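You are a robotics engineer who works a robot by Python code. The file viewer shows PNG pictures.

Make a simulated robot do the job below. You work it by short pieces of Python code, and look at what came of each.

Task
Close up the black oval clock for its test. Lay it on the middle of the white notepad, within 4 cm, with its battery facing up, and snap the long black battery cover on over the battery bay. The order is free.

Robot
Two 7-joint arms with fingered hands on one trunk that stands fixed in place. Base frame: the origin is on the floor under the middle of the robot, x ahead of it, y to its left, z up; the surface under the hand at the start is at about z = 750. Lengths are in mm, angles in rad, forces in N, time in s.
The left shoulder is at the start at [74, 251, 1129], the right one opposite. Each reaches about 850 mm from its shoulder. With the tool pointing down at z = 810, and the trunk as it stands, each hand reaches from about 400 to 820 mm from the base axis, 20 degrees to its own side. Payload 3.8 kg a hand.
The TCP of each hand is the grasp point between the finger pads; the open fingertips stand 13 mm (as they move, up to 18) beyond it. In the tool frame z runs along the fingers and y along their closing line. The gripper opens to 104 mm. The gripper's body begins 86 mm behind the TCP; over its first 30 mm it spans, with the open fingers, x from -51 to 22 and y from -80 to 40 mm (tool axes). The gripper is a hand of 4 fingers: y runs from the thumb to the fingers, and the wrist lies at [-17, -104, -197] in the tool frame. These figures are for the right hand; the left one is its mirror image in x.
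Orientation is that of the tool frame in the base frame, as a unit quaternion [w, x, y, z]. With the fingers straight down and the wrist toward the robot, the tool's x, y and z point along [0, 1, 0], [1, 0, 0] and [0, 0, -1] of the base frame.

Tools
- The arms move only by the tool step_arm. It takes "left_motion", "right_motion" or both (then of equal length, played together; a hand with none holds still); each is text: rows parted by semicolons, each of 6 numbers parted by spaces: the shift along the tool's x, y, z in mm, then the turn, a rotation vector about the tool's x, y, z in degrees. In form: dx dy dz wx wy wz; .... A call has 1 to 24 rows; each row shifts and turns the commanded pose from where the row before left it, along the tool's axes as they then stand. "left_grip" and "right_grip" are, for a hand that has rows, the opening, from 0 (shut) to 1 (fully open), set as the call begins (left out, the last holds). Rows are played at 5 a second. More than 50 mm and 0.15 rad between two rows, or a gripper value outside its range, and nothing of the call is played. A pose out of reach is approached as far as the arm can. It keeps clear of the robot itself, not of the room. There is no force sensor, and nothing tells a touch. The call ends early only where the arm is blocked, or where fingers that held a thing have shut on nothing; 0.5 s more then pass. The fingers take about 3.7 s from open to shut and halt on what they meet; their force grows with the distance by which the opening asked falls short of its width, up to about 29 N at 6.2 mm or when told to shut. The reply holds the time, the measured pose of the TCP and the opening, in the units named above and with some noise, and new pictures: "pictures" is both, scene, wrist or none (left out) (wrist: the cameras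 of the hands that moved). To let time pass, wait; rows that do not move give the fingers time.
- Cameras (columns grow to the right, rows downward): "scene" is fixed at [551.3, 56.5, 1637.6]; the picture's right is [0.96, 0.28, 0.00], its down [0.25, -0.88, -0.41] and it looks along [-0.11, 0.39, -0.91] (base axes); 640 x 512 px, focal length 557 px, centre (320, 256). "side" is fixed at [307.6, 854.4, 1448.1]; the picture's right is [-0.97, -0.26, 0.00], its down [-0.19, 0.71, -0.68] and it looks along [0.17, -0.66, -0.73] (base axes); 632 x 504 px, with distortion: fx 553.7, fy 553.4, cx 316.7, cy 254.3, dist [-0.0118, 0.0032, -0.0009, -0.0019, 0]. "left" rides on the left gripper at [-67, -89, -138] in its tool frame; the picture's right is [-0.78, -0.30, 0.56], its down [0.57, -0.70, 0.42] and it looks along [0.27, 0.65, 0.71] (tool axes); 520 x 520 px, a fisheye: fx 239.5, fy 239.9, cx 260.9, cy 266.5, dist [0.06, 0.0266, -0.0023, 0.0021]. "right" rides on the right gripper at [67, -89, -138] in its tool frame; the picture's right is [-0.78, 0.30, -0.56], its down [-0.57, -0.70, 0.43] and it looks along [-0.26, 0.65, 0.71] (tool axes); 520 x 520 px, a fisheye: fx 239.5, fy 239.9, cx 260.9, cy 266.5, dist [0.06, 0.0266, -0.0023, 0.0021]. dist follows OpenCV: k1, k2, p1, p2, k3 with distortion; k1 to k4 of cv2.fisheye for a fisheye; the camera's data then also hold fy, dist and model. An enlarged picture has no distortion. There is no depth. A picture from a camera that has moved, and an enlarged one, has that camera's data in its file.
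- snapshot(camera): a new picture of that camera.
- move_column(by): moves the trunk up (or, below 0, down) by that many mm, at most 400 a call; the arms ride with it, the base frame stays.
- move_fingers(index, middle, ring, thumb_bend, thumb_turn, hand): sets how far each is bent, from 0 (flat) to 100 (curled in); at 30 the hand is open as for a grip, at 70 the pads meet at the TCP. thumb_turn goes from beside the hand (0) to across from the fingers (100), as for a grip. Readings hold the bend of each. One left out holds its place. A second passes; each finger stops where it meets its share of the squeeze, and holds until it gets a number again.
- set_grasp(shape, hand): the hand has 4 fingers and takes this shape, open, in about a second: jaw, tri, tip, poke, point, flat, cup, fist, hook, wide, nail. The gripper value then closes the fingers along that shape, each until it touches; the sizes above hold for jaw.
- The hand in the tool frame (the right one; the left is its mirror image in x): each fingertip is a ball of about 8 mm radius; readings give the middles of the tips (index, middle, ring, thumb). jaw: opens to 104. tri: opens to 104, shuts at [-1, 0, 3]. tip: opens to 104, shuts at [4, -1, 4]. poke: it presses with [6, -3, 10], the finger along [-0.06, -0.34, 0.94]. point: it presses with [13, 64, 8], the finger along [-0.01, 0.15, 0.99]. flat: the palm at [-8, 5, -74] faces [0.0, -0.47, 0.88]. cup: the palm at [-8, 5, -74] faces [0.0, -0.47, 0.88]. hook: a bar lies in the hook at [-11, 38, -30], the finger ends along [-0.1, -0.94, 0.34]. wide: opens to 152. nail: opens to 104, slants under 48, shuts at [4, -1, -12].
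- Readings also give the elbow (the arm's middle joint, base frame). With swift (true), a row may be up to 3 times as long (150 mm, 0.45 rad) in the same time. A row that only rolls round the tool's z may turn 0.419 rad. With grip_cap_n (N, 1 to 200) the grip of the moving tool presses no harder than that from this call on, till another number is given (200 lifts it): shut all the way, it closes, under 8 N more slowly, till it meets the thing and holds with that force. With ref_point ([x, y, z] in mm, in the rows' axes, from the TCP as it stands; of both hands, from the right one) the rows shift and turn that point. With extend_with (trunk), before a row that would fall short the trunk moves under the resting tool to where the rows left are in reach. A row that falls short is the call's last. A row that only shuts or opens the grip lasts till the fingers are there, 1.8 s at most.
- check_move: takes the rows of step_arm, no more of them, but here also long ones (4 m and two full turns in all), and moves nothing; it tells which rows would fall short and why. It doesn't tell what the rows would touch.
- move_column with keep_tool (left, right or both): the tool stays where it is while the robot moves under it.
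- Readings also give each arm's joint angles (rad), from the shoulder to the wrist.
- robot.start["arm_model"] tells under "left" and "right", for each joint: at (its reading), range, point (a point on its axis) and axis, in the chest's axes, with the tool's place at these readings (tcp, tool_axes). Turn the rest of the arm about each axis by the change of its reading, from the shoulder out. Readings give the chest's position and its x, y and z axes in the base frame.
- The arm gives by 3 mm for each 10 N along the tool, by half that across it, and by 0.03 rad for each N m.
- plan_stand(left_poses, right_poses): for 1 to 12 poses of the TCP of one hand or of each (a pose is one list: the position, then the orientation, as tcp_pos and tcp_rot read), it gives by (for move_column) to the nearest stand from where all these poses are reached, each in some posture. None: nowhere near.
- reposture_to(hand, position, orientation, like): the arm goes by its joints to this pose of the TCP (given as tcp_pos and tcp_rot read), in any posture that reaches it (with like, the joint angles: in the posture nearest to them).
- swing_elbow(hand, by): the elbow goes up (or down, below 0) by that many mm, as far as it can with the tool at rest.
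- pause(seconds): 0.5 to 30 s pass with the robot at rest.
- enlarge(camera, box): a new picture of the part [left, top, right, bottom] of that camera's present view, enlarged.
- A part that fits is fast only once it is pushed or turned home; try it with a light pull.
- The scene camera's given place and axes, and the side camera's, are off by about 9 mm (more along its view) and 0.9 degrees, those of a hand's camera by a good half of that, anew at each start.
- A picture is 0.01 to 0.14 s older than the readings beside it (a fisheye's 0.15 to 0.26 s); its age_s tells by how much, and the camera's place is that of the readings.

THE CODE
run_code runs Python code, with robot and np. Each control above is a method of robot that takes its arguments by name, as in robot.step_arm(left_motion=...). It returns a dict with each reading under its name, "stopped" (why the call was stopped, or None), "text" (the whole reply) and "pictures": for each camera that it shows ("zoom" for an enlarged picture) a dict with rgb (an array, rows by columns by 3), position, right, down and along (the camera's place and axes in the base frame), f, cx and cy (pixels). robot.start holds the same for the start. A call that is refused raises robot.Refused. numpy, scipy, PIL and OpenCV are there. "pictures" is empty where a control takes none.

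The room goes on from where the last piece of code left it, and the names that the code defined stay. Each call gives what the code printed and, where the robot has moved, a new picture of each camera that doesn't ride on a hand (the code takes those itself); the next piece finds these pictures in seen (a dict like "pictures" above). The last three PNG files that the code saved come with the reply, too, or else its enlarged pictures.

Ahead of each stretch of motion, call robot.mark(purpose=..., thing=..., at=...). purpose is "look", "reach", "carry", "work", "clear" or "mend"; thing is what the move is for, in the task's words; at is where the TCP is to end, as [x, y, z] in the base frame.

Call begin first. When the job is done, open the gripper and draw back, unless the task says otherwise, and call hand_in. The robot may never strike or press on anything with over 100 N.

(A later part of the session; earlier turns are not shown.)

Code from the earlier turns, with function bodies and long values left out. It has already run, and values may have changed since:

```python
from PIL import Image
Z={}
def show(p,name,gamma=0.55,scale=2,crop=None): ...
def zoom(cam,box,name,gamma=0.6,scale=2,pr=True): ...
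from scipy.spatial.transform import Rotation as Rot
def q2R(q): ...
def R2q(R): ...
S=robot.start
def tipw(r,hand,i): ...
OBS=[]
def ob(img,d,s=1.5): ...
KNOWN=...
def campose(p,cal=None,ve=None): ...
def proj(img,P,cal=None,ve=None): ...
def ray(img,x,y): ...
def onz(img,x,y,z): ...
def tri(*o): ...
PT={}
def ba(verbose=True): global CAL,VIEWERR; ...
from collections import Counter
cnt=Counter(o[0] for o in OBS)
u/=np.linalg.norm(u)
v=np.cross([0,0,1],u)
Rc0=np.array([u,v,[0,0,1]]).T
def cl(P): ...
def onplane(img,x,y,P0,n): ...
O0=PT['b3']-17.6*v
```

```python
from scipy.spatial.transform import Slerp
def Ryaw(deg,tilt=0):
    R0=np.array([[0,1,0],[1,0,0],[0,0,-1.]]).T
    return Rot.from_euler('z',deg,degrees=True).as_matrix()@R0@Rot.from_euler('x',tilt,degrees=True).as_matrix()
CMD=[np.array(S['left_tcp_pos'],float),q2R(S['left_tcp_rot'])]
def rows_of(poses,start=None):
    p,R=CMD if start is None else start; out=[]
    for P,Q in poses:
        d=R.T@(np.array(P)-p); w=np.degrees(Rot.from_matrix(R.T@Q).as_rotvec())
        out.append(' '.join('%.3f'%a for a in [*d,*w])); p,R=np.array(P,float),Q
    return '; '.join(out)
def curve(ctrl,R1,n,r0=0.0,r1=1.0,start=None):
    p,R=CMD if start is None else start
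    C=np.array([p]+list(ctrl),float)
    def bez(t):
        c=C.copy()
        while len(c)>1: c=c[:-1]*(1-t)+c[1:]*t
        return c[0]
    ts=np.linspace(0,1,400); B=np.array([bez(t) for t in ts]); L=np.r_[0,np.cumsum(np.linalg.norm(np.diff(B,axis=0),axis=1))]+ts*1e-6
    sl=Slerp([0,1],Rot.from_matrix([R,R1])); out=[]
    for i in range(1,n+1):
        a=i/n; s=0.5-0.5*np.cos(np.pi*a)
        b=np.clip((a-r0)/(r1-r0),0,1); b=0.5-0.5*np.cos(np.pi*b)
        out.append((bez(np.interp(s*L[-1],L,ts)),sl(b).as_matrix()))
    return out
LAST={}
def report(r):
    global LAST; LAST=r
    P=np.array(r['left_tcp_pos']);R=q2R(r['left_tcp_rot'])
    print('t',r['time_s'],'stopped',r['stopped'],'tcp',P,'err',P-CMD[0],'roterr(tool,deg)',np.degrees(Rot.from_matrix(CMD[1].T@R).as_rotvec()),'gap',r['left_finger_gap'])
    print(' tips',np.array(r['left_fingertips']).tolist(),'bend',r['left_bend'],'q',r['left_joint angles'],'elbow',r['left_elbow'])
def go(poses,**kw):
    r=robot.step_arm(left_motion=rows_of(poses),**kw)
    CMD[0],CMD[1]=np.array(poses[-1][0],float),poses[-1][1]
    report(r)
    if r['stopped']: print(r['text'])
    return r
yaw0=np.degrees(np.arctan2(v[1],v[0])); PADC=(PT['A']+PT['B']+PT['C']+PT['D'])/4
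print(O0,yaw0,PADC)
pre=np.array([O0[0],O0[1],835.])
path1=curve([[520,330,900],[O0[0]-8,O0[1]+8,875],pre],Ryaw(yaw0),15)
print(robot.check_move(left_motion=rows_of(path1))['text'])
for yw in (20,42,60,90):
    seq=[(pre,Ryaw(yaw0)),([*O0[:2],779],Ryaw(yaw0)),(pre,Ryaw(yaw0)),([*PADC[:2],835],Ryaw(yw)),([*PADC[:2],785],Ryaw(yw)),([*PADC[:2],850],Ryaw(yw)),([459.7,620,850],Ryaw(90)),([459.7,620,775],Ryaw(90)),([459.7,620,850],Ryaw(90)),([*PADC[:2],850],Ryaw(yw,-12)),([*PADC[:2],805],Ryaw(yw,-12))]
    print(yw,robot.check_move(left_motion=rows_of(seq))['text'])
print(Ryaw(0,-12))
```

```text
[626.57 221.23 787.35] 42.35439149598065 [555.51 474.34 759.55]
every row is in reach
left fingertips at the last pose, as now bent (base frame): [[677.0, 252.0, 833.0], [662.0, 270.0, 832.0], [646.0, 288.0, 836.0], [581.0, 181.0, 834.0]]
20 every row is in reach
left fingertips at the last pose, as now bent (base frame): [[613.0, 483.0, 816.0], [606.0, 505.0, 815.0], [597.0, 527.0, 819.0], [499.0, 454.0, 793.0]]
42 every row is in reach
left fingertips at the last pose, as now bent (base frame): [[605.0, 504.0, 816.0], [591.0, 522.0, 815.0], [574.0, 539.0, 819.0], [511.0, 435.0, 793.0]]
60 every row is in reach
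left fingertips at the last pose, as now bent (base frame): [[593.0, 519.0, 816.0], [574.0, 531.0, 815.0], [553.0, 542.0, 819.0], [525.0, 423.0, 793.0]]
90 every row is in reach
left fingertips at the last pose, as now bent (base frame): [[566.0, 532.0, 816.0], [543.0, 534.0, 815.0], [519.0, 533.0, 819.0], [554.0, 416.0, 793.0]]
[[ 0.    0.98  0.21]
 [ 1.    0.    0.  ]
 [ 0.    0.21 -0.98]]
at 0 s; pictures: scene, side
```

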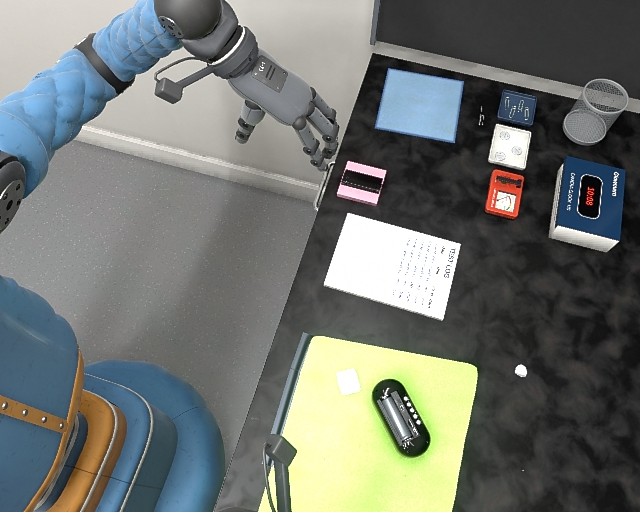

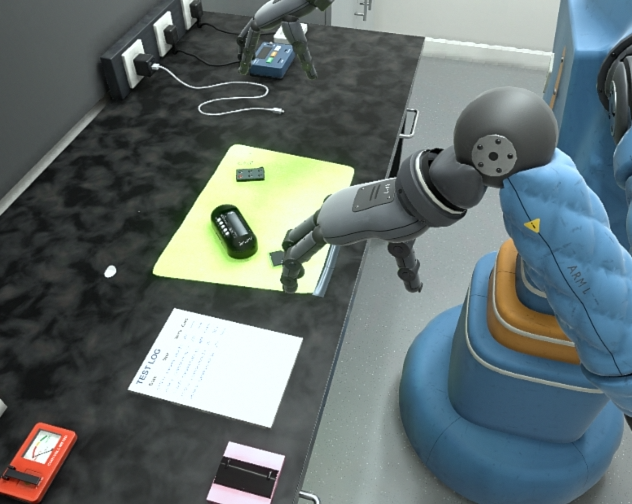

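```python
G1=np.array([O0[0],O0[1],779.])+4*u
pre=G1+[0,0,50]
path1=curve([[520,330,900],pre+[-8,8,40],pre],Ryaw(yaw0),16)
robot.mark(purpose='reach',thing='black oval clock',at=G1.round(1).tolist())
r=go(path1,left_grip=0.76)
R1=r
def fish(cam,P):
    p=robot.snapshot(camera=cam)['pictures'][cam]; p['cam']=cam
    t,R=campose(p); q=(np.array(P)-t)@R
    if cam in('left','right'):
        rr=np.hypot(q[0],q[1]); th=np.arctan2(rr,q[2]); k=p['dist']; d=th*(1+k[0]*th**2+k[1]*th**4+k[2]*th**6+k[3]*th**8)
        return np.array([p['cx']+p['f']*d*q[0]/rr,p['cy']+p['fy']*d*q[1]/rr]),np.linalg.norm(q),p
    return np.array([p['cx']+p['f']*q[0]/q[2],p['cy']+p['f']*q[1]/q[2]]),q[2],p
def look(cam,P,size,name,view=None,gamma=0.6):
    c,d,p=fish(cam,P); H,W=p['rgb'].shape[:2]
    w=size/d*p['f']/2; h=w*H/W
    c=np.clip(c,[w,h],[W-w,H-h])
    z=zoom(cam,[int(round(a)) for a in (c[0]-w,c[1]-h,c[0]+w,c[1]+h)],name,gamma=gamma,pr=False)
    if view: z['view']=view
    return z
look('left',O0-[0,0,5],170,'l1',view='left1')
look('side',O0+[0,0,20],190,'sd1')
look('right',O0+[0,0,20],170,'r1',view='right0')
```

```text
t 5.1 stopped None tcp [628.9 217.1 830.6] err [-0.36 -1.17  1.6 ] roterr(tool,deg) [ 0.21 -0.09 -0.1 ] gap 78.7
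 tips [[-10.5, 47.1, 4.3], [11.2, 47.3, 4.3], [33.8, 47.5, -0.6], [-0.1, -47.7, 3.1]] bend [39.0, 40.0, 39.0, 40.0, 99.0] q [0.997, 0.367, -0.792, 1.569, 0.176, -1.836, 1.316] elbow [317.8, 343.6, 942.6]
at 5 s; pictures: scene, side, l1.png, sd1.png, r1.png
```

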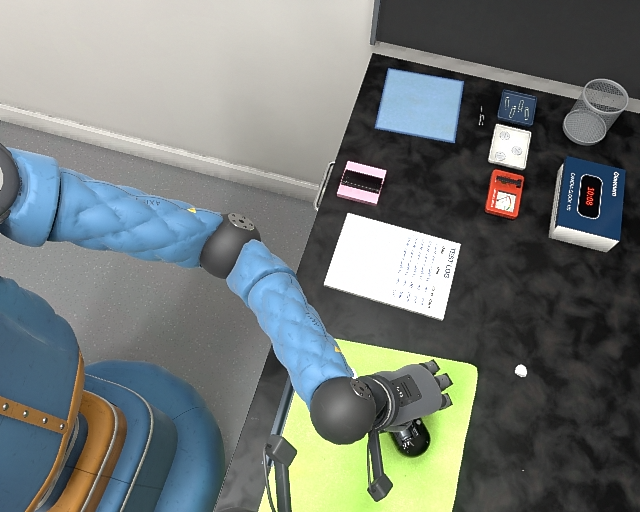

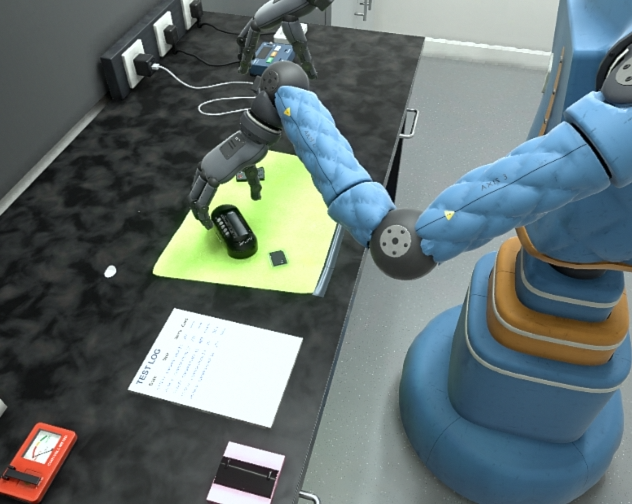

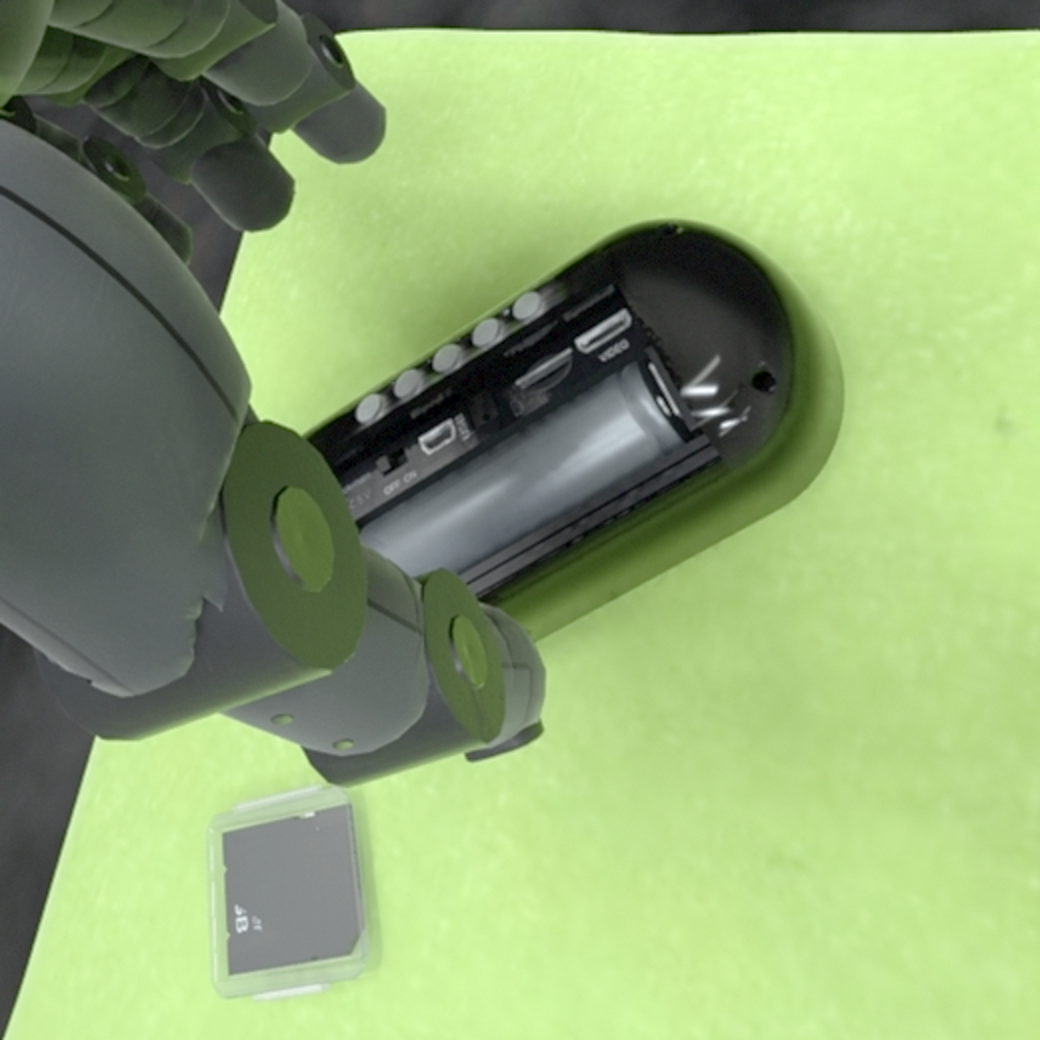

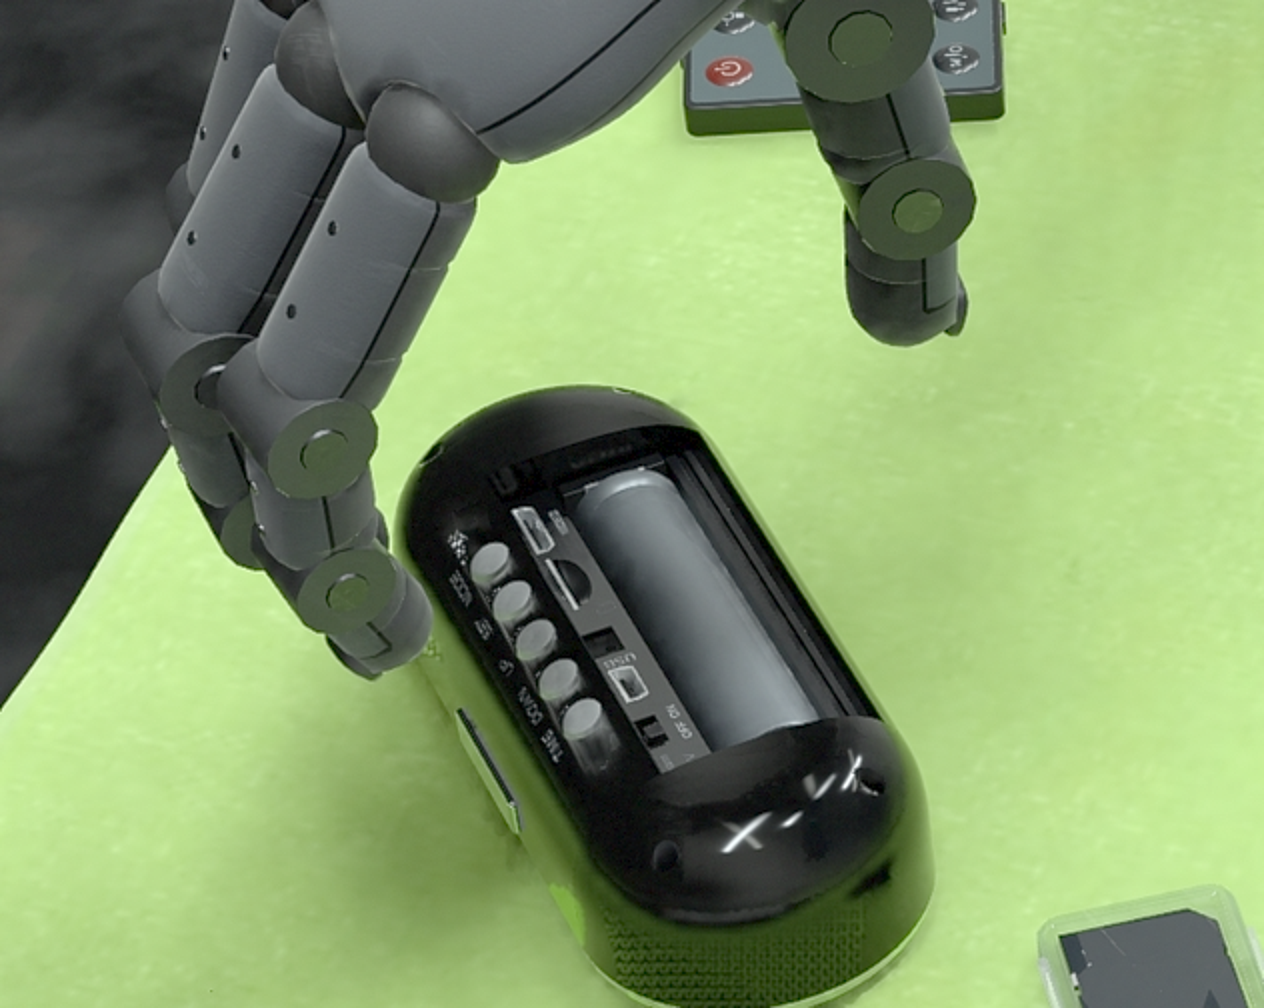

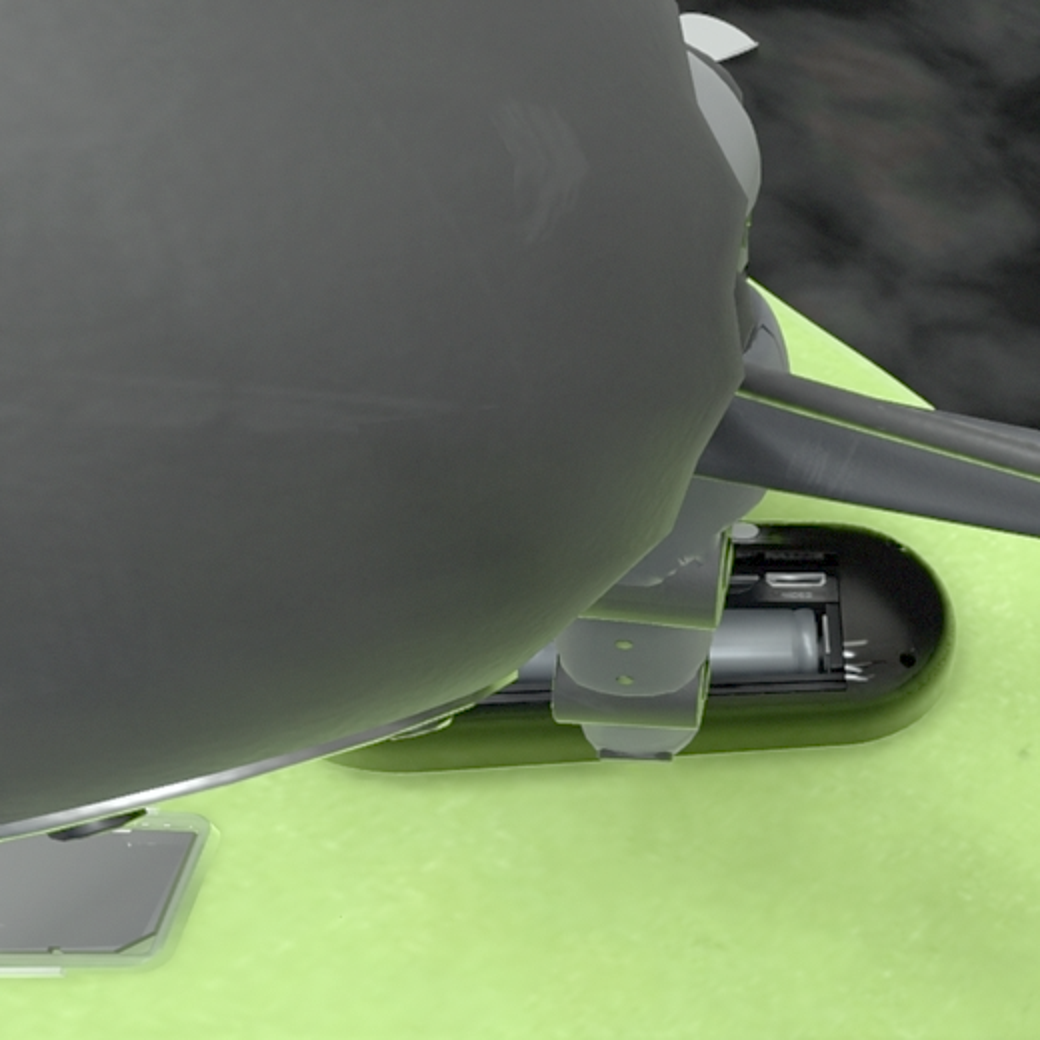

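```python
for n in ['b1','b3','b5','hole']: print(n,proj('l1',PT[n]))
for i in range(4): print(i,proj('l1',tipw(R1,'left',i)),proj('sd1',tipw(R1,'left',i)))
rr=robot.snapshot(camera='left'); print(rr['text'])
Image.fromarray(rr['pictures']['left']['rgb']).resize((1040,1040),Image.LANCZOS).save('left.png')
look('left',O0-[0,0,5]+10*u,85,'l1b',view='left1',gamma=0.5)
print(Z['l1']['position'],Z['l1b']['position'],Z['l1']['right'],Z['l1b']['right'])
```

```text
b1 [367.25 412.06]
b3 [444.08 362.29]
b5 [524.87 310.36]
hole [484.49 421.48]
0 [349.83 130.61] [284.61 446.67]
1 [260.72 195.61] [333.63 536.47]
2 [155.46 250.5 ] [381.35 608.02]
3 [484.74 689.93] [904.67 284.37]
taken
[608.2 109.7 967.9] [608.2 109.7 967.9] [ 0.31 -0.77 -0.56] [ 0.31 -0.77 -0.56]
at 5 s; pictures: left.png, l1b.png
```

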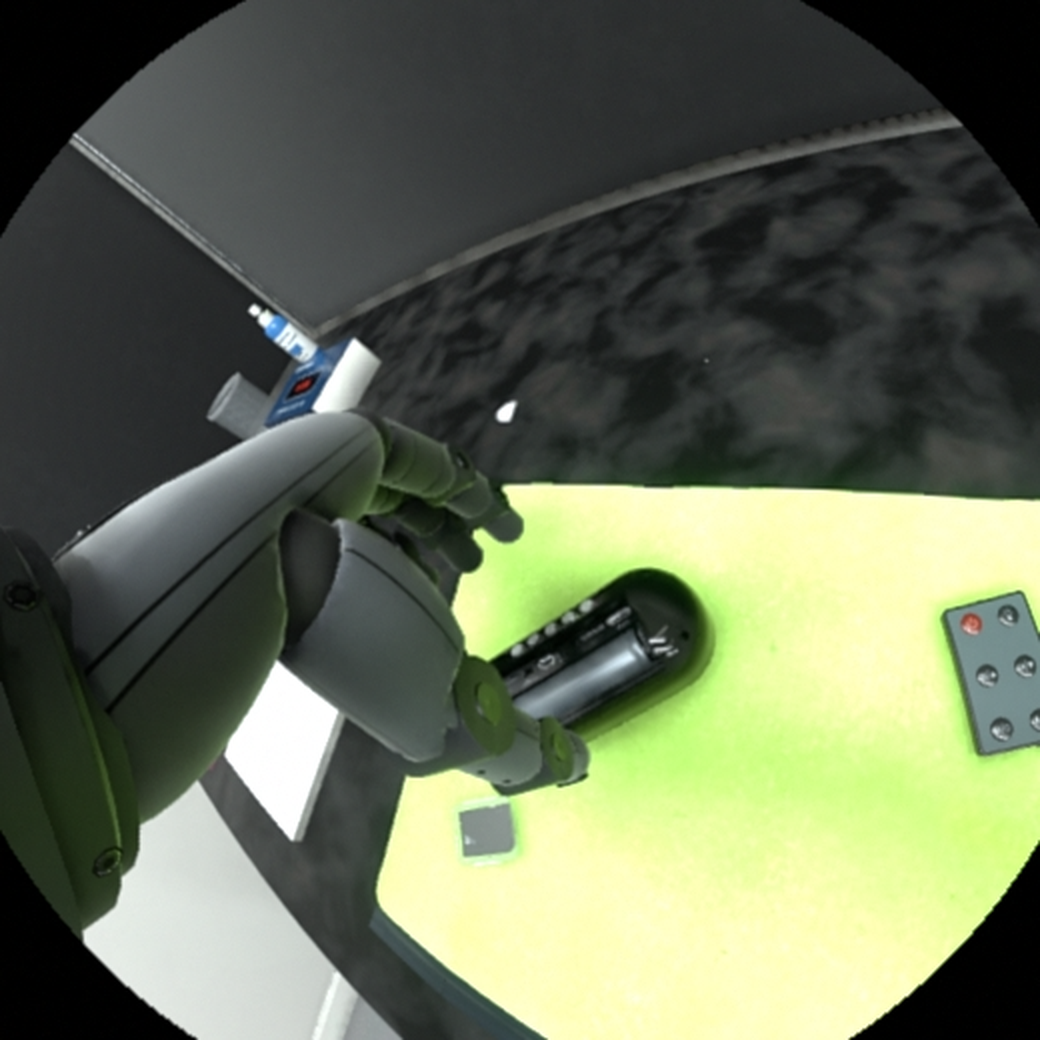

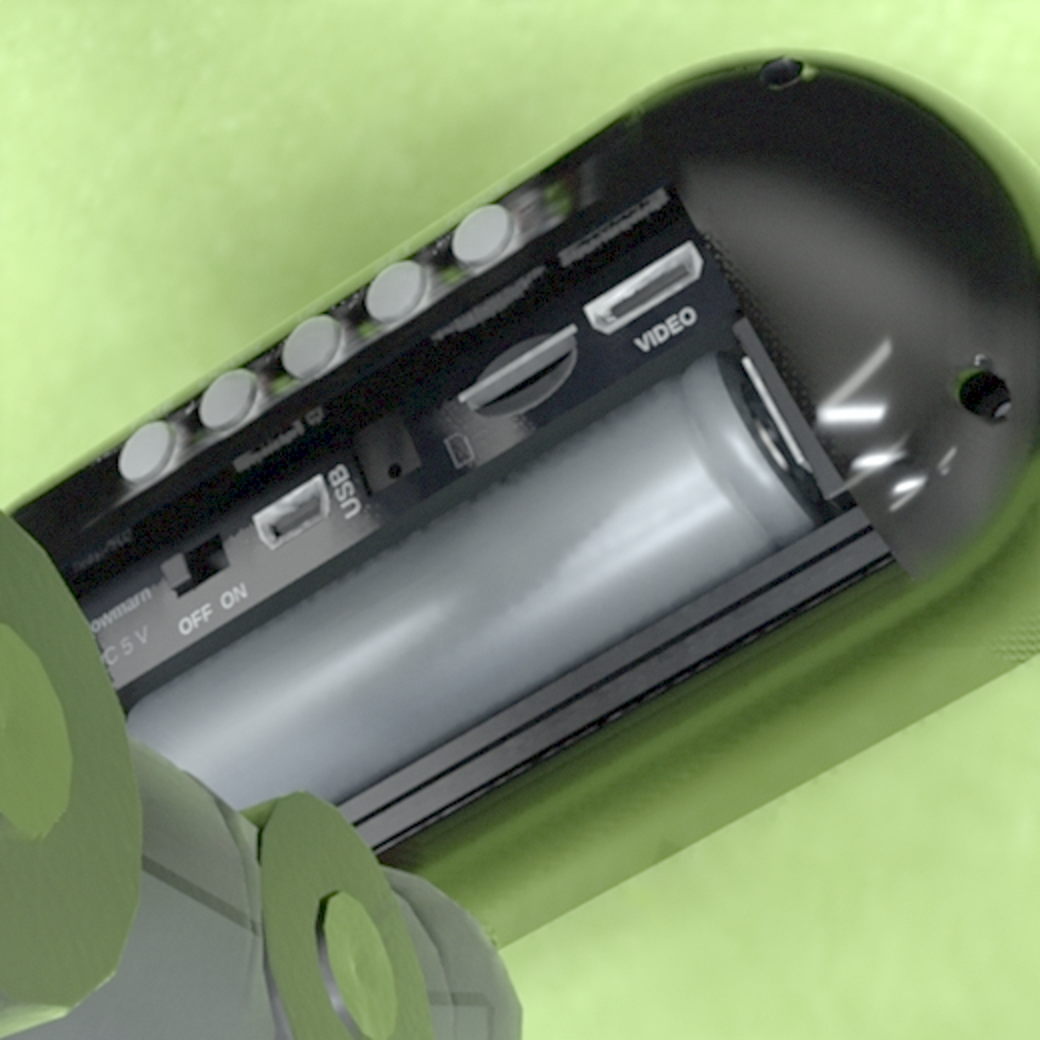

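```python
z=zoom('left',[100,330,200,430],'l1pad',gamma=1,pr=False); z['view']='left1'
z=zoom('left',[430,290,520,380],'l1rem',gamma=.7,pr=False); z['view']='left1'
z=zoom('right',[140,275,215,350],'r1rem',gamma=.7,pr=False); z['view']='right1'
```

```text
at 5 s; pictures: l1pad.png, l1rem.png, r1rem.png
```

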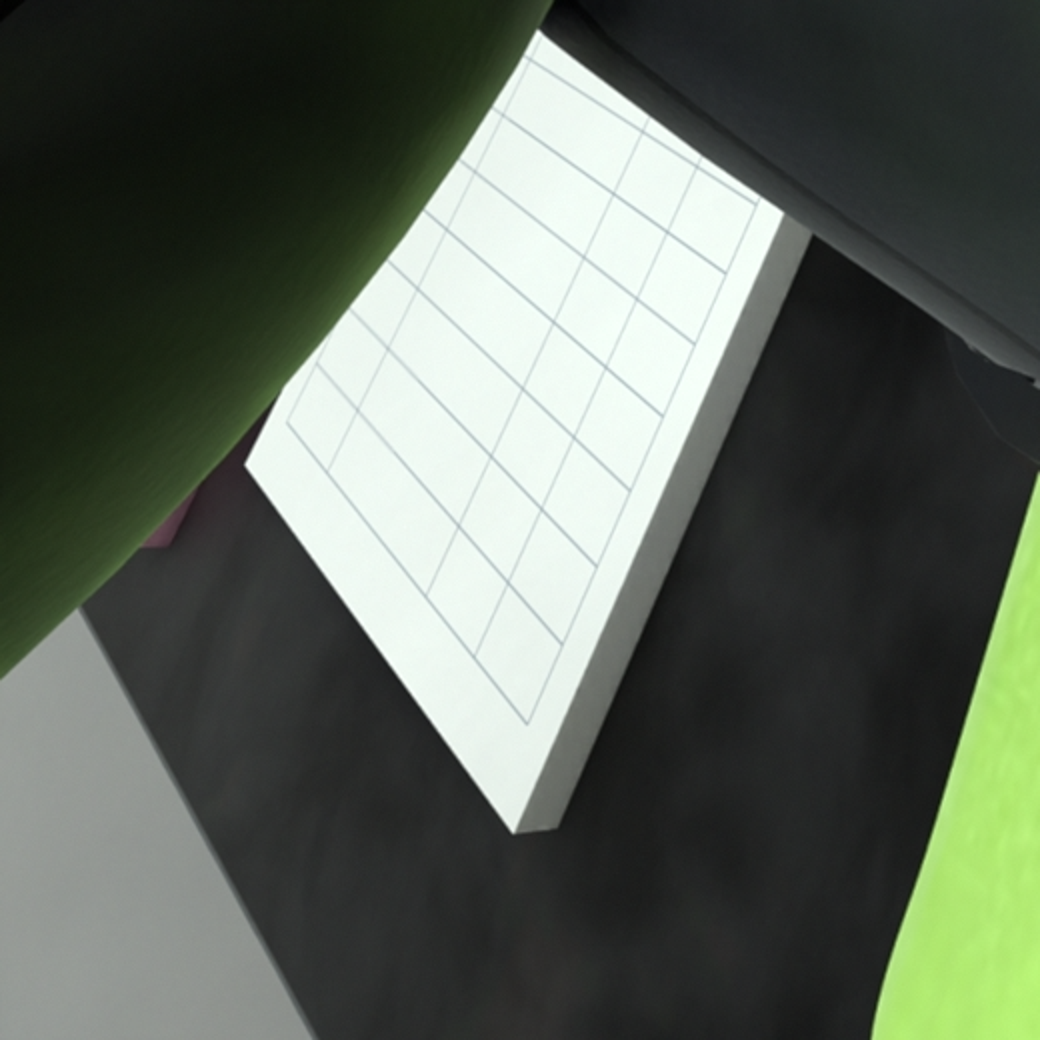

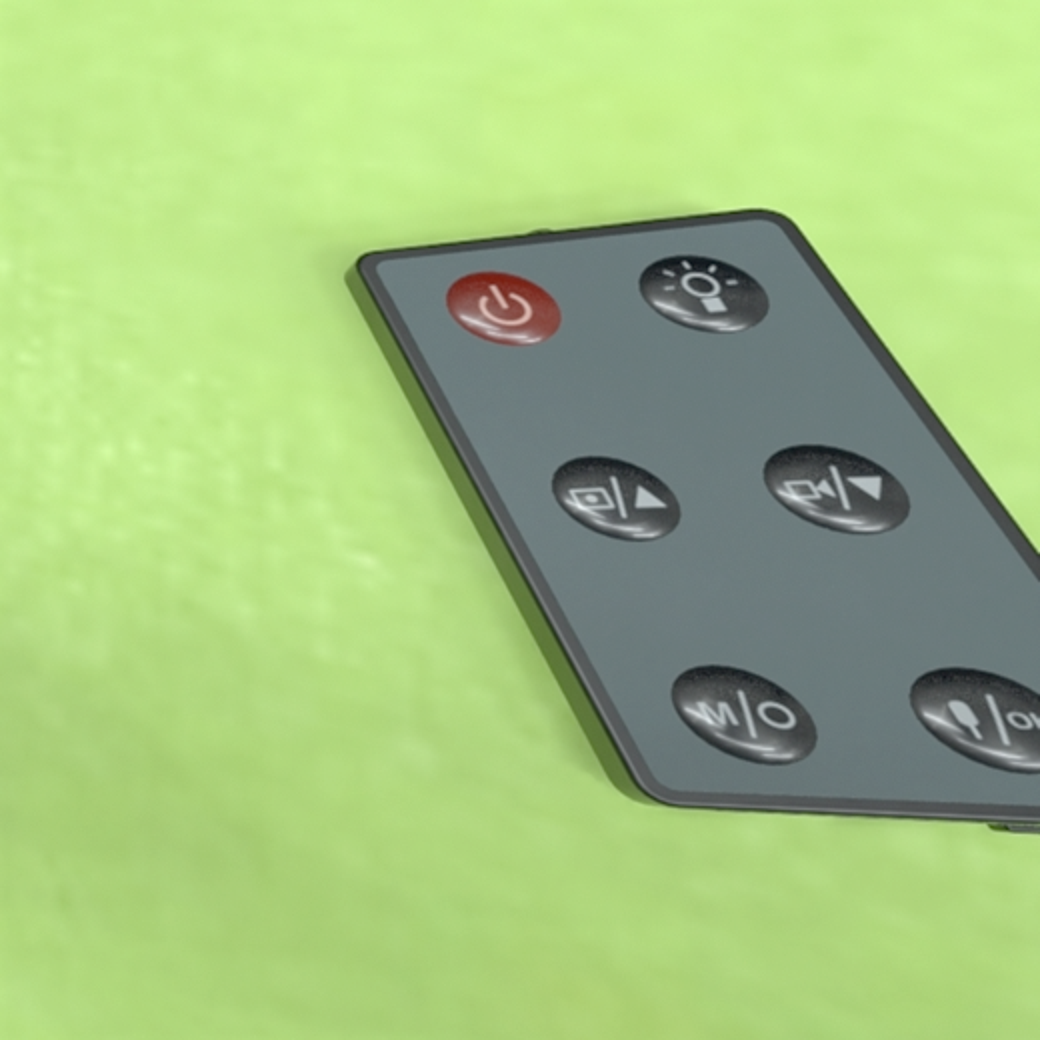

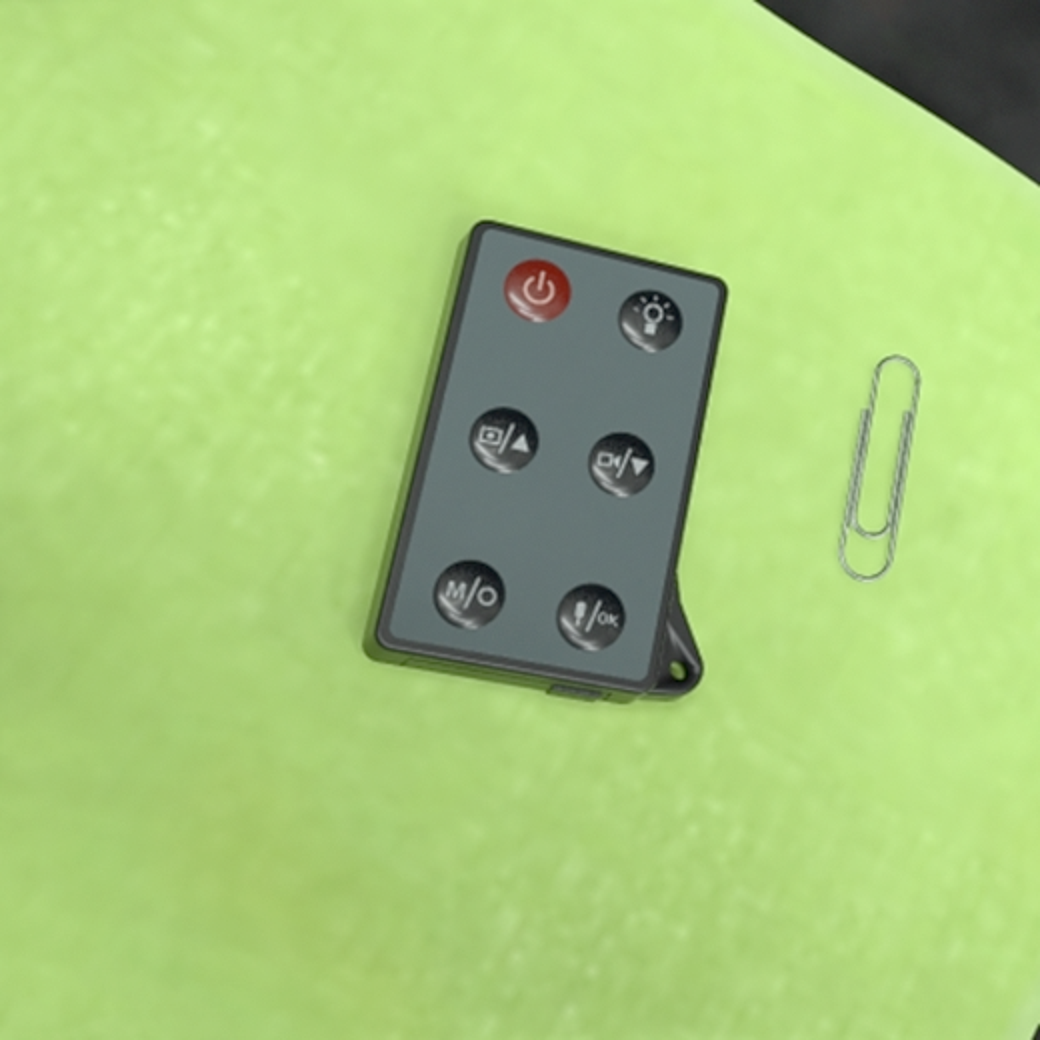

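```python
ob('l1b',dict(b1=(146,451),b2=(228,399),b3=(311,346),b4=(396,292),b5=(483,236),hole=(394,469)),2)
ob('l1pad',dict(A=(244,465),D=(514,834),Db=(558,828),gA=(287,423),gD=(528,724),pDb=(167,547)),2)
ob('l1rem',dict(rp=(505,307),rO=(777,715),rdot=(592,498)),2.5)
ob('r1rem',dict(rp=(539,290),rO=(487,596),rdot=(490,436)),1.5)
ob('sd1',dict(rp=(731,69),rO=(956,53)),2)
for i,n in enumerate(['Lix1','Lmd1','Lrg1','Lth1']): KNOWN[n]=(tipw(R1,'left',i),1.0)
ob('l1',dict(Lix1=(345,124),Lmd1=(253,189)),5)
ob('sd1',dict(Lrg1=(380,618),Lth1=(903,291)),6)
ba()
for a,b in ['AB','BC','CD','DA']: print(a,b,np.linalg.norm(PT[a]-PT[b]))
```

```text
cost 46.79040171961585 dof 154
scene [ -4.95  -3.35 -11.93] [ 0.74 -0.19 -0.58]
side [-0.03  1.45 -1.35] [ 0.29 -0.1  -0.06]
left [ 1.53 -1.01  4.97] [ 0.14  0.15 -0.37]
right [ 1.96 -0.15  4.81] [-0.04  0.26 -0.16]
A [451.82 549.26 758.97] [0.59 0.62 0.75] 
Ab [451.77 549.27 751.44] [0.61 0.63 0.8 ] 
B [661.64 546.55 758.93] [0.68 0.63 0.76] 
C [659.66 398.53 759.  ] [0.57 0.55 0.75] 
Cb [659.74 398.39 751.38] [0.6  0.61 0.81] 
D [449.81 401.51 758.9 ] [0.52 0.58 0.73] 
Db [450.1  401.34 751.34] [0.54 0.59 0.78] 
Lix [ 425.41  466.67 1013.66] [0.68 0.69 0.81] [-0.05 -0.16 -0.17]
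Lix1 [670.93 241.27 826.36] [0.76 0.88 0.88] [0.2  0.14 0.22]
Lmd [ 425.66  489.71 1013.04] [0.68 0.7  0.76] [-0.47  0.39  0.17]
Lmd1 [656.33 257.62 826.5 ] [0.75 0.89 0.88] [0.1  0.34 0.39]
Lrg [ 426.24  513.27 1016.39] [0.73 0.83 0.89] [-0.16 -0.16  0.08]
Lrg1 [641.15 274.62 830.5 ] [0.74 0.84 0.85] [ 0.02  0.51 -0.47]
Lth [ 306.63  478.78 1015.76] [0.65 0.71 0.77] [ 0.24  0.21 -0.15]
Lth1 [593.87 185.11 827.4 ] [0.74 0.87 0.85] [ 0.09  0.29 -0.28]
Rix [655.98  35.05 971.22] [0.78 0.92 0.81] [-0.41 -0.24  0.12]
Rth [537.55  23.23 973.11] [0.76 0.94 0.82] [ 0.05 -0.07  0.14]
b1 [626.96 246.62 786.76] [0.5  0.56 0.71] 
b2 [633.52 239.46 786.75] [0.5  0.57 0.72] 
b3 [640.05 232.23 786.81] [0.51 0.57 0.72] 
b4 [646.55 225.1  786.77] [0.52 0.58 0.73] 
b5 [653.09 217.91 786.8 ] [0.53 0.58 0.74] 
cA [423.01 637.69 762.63] [0.67 0.72 0.91] 
cB [496.25 637.7  762.79] [0.67 0.7  0.89] 
cD [423.1  602.2  762.04] [0.66 0.78 1.08] 
gA [464.24 540.19 758.98] [0.58 0.61 0.75] 
gB [640.55 537.71 758.97] [0.65 0.62 0.76] 
gC [638.92 407.57 758.95] [0.55 0.55 0.74] 
gD [462.56 410.1  759.  ] [0.52 0.57 0.73] 
hole [631.87 224.34 779.58] [0.51 0.58 0.74] 
pB [497.63 657.63 761.09] [0.69 0.73 0.84] 
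pC [497.65 581.9  761.09] [0.61 0.63 0.82] 
pD [421.93 582.02 761.22] [0.62 0.66 0.82] 
pDb [421.88 581.8  751.48] [0.63 0.7  0.81] 
rO [637.08  50.29 759.94] [0.69 0.98 1.26] 
rdot [654.05  60.43 759.97] [0.8  0.96 1.71] 
rp [673.11  65.56 760.64] [0.77 0.93 1.28] 
A B 209.83765051891123
B C 148.03337283619632
C D 209.8709311923894
D A 147.76440410308868
at 5 s; pictures: none, as the robot has not moved
```

```python
print('mat',tri(('l1',1003,424),('l_clock0',707,290),('sd_clock',640,187),('r1',1025,750)))
O0=PT['b3']-17.6*v
G1=np.array([O0[0],O0[1],778.5])+4*u
err=np.array(R1['left_tcp_pos'])-CMD[0]
robot.mark(purpose='reach',thing='black oval clock',at=G1.round(1).tolist())
r=go(curve([G1-0.6*err],Ryaw(yaw0),6))
print(np.array(r['left_tcp_pos'])-G1)
r=go([tuple(CMD)],left_grip=0.36,grip_cap_n=14)
R2=r
look('left',O0-[0,0,5],150,'l2',view='left2')
look('side',O0+[0,0,0],170,'sd2')
```

```text
mat (array([655.61, 142.45, 753.73]), array([0.31, 0.21, 0.2 , 0.4 ]))
t 6.6 stopped None tcp [628.  218.  777.7] err [-1.96 -0.12  0.16] roterr(tool,deg) [ 0.31 -0.14 -0.1 ] gap 78.7
 tips [[-10.5, 47.1, 4.3], [11.2, 47.3, 4.3], [33.8, 47.5, -0.6], [-0.1, -47.7, 3.1]] bend [39.0, 40.0, 39.0, 40.0, 99.0] q [0.934, 0.367, -0.833, 1.501, 0.145, -1.719, 1.363] elbow [305.9, 347.2, 929.2]
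[-1.74  0.58 -0.8 ]
t 7.9 stopped None tcp [628.1 218.8 778.1] err [-1.86  0.68  0.56] roterr(tool,deg) [ 0.21 -0.09 -0.1 ] gap 48.0
 tips [[-9.9, 31.8, 4.0], [10.8, 32.5, 4.3], [31.8, 30.7, 0.3], [-0.9, -32.1, 2.6]] bend [52.0, 52.0, 52.0, 52.0, 100.0] q [0.934, 0.367, -0.833, 1.501, 0.147, -1.721, 1.363] elbow [306.4, 346.4, 927.1]
at 8 s; pictures: scene, side, l2.png, sd2.png
```

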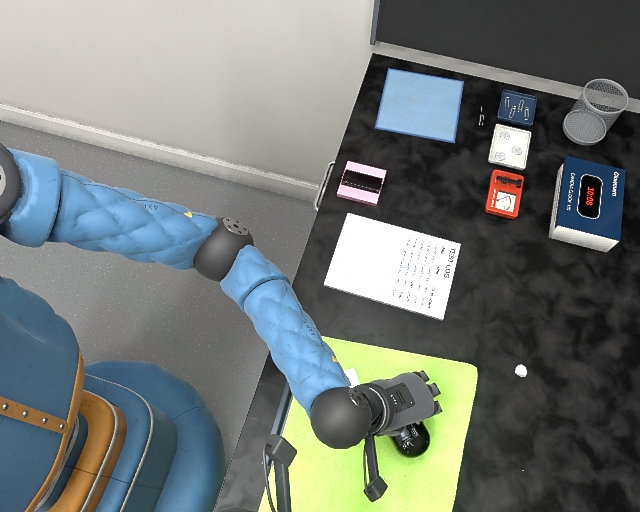

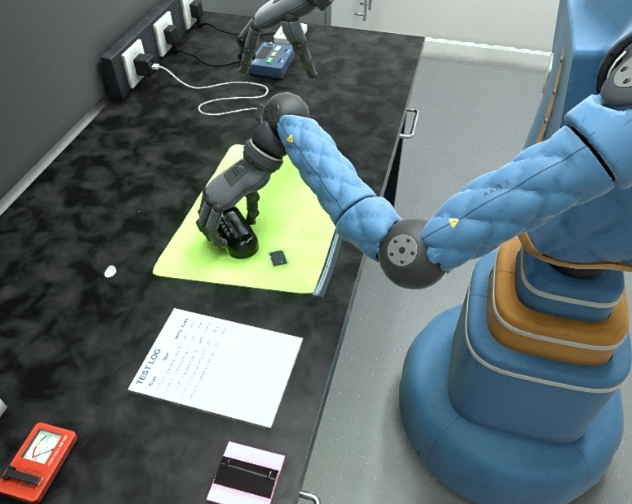

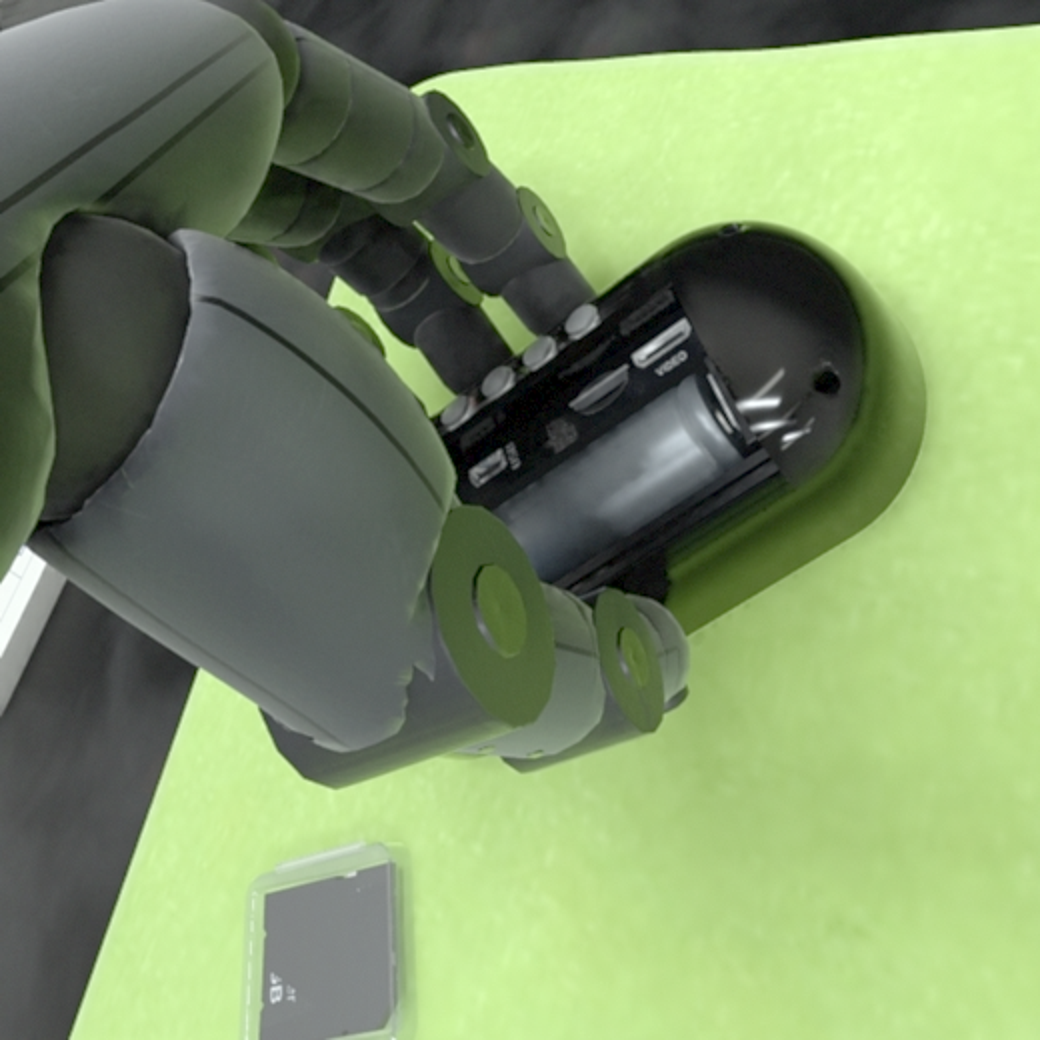

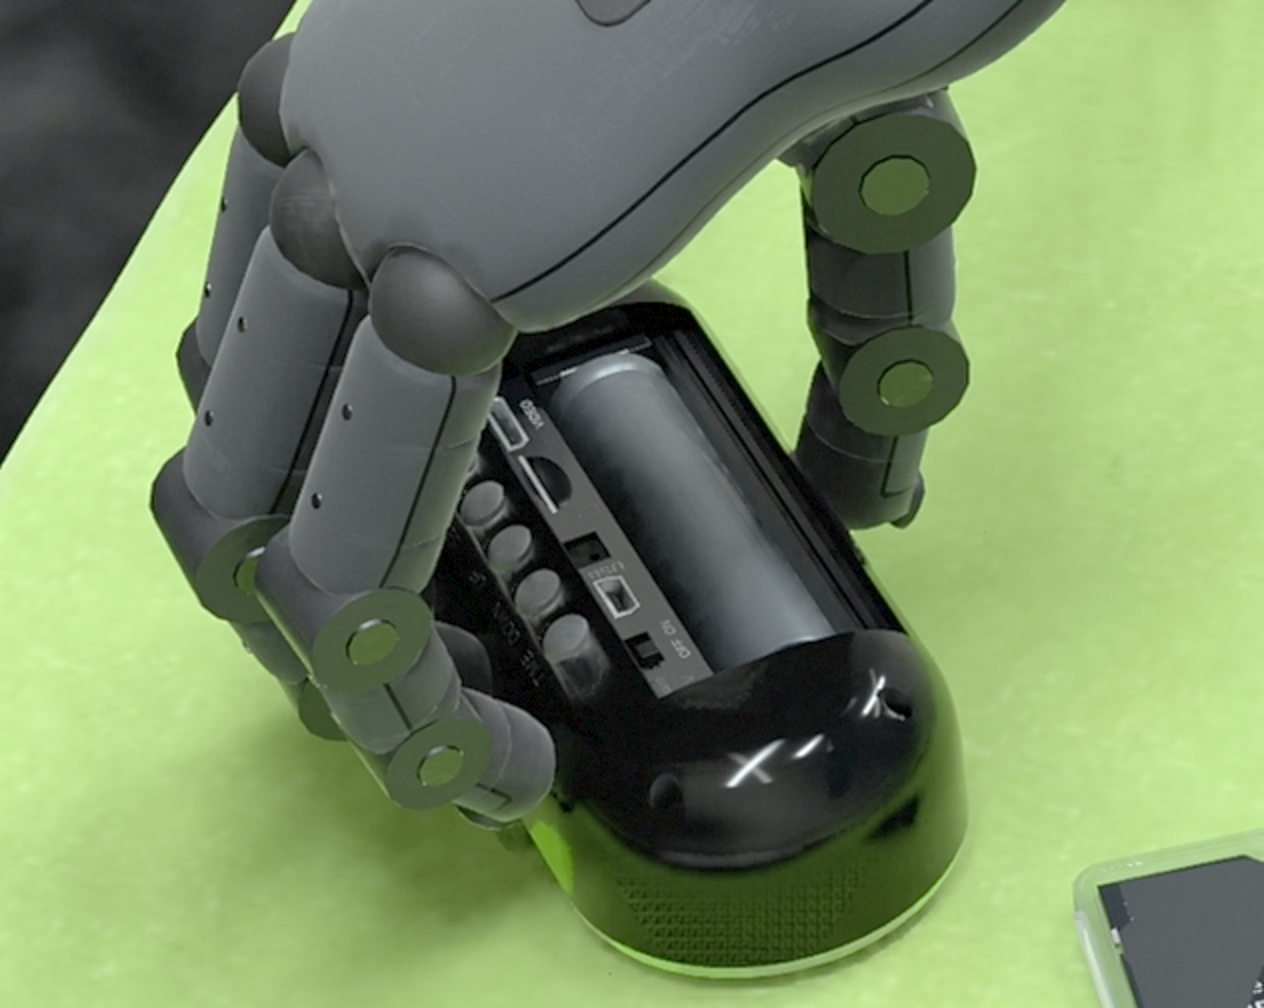

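```python
off=np.array(R2['left_tcp_pos'])-O0
G2=np.array([PADC[0]+off[0],PADC[1]+off[1],782.8])
robot.mark(purpose='carry',thing='black oval clock',at=G2.round(1).tolist())
p0=CMD[0].copy()
path=curve([p0+[0,0,35],p0+[0,0,65],G2+[0,0,65],G2+[0,0,35],G2],Ryaw(yaw0),18)
r=go(path); R3=r
C1=np.array([PADC[0],PADC[1],792.])
look('left',C1-[0,0,5],150,'l3',view='left3')
look('side',C1,170,'sd3')
```

```text
t 9.2 stopped stopped in row 5 (left hand): the held thing left the tool; the commanded pose is now the measured one tcp [621.8 238.7 813.9] err [  65.23 -234.07   31.1 ] roterr(tool,deg) [ 0.06 -0.15 -0.1 ] gap 35.8
 tips [[-9.1, 24.5, 4.6], [10.6, 25.9, 3.5], [31.8, 26.7, 0.2], [-0.1, -25.4, 1.7]] bend [57.0, 56.0, 55.0, 56.0, 100.0] q [0.949, 0.422, -0.782, 1.6, 0.185, -1.794, 1.318] elbow [307.6, 361.1, 936.4]
time_s: 9.2
left_tcp_pos: [621.8, 238.7, 813.9]
left_tcp_rot: [0.001, 0.403, 0.915, -0.001]
left_finger_gap: 35.8
left_shape: jaw
left_bend: [57.0, 56.0, 55.0, 56.0, 100.0]
left_fingertips: [[-9.1, 24.5, 4.6], [10.6, 25.9, 3.5], [31.8, 26.7, 0.2], [-0.1, -25.4, 1.7]]
left_joint angles: [0.949, 0.422, -0.782, 1.6, 0.185, -1.794, 1.318]
left_elbow: [307.6, 361.1, 936.4]
right_tcp_pos: [597.4, 23.2, 974.3]
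right_tcp_rot: [0.0, 0.707, 0.707, -0.002]
right_finger_gap: 103.9
right_shape: jaw
right_bend: [30.0, 30.0, 30.0, 30.0, 98.0]
right_fingertips: [[12.1, 59.0, 2.8], [-11.4, 60.2, 4.1], [-34.9, 59.1, 0.0], [0.1, -59.9, 1.3]]
right_joint angles: [1.548, 0.129, -1.215, 1.531, 0.747, -1.693, 1.194]
right_elbow: [391.4, -264.9, 1087.1]
left joints allow a turn about the tool's z of: [2.618, -1.571]
trunk travel left (down, up): [-282.0, 474.0]
chest position: [59.8, 1.2, 1130.9]
chest axes: [[0.9889, -0.0002, -0.1484], [0.0001, 1.0, -0.0009], [0.1484, 0.0009, 0.9889]]
stopped in row 5 (left hand): the held thing left the tool; the commanded pose is now the measured one
at 9 s; pictures: scene, side, l3.png, sd3.png
```

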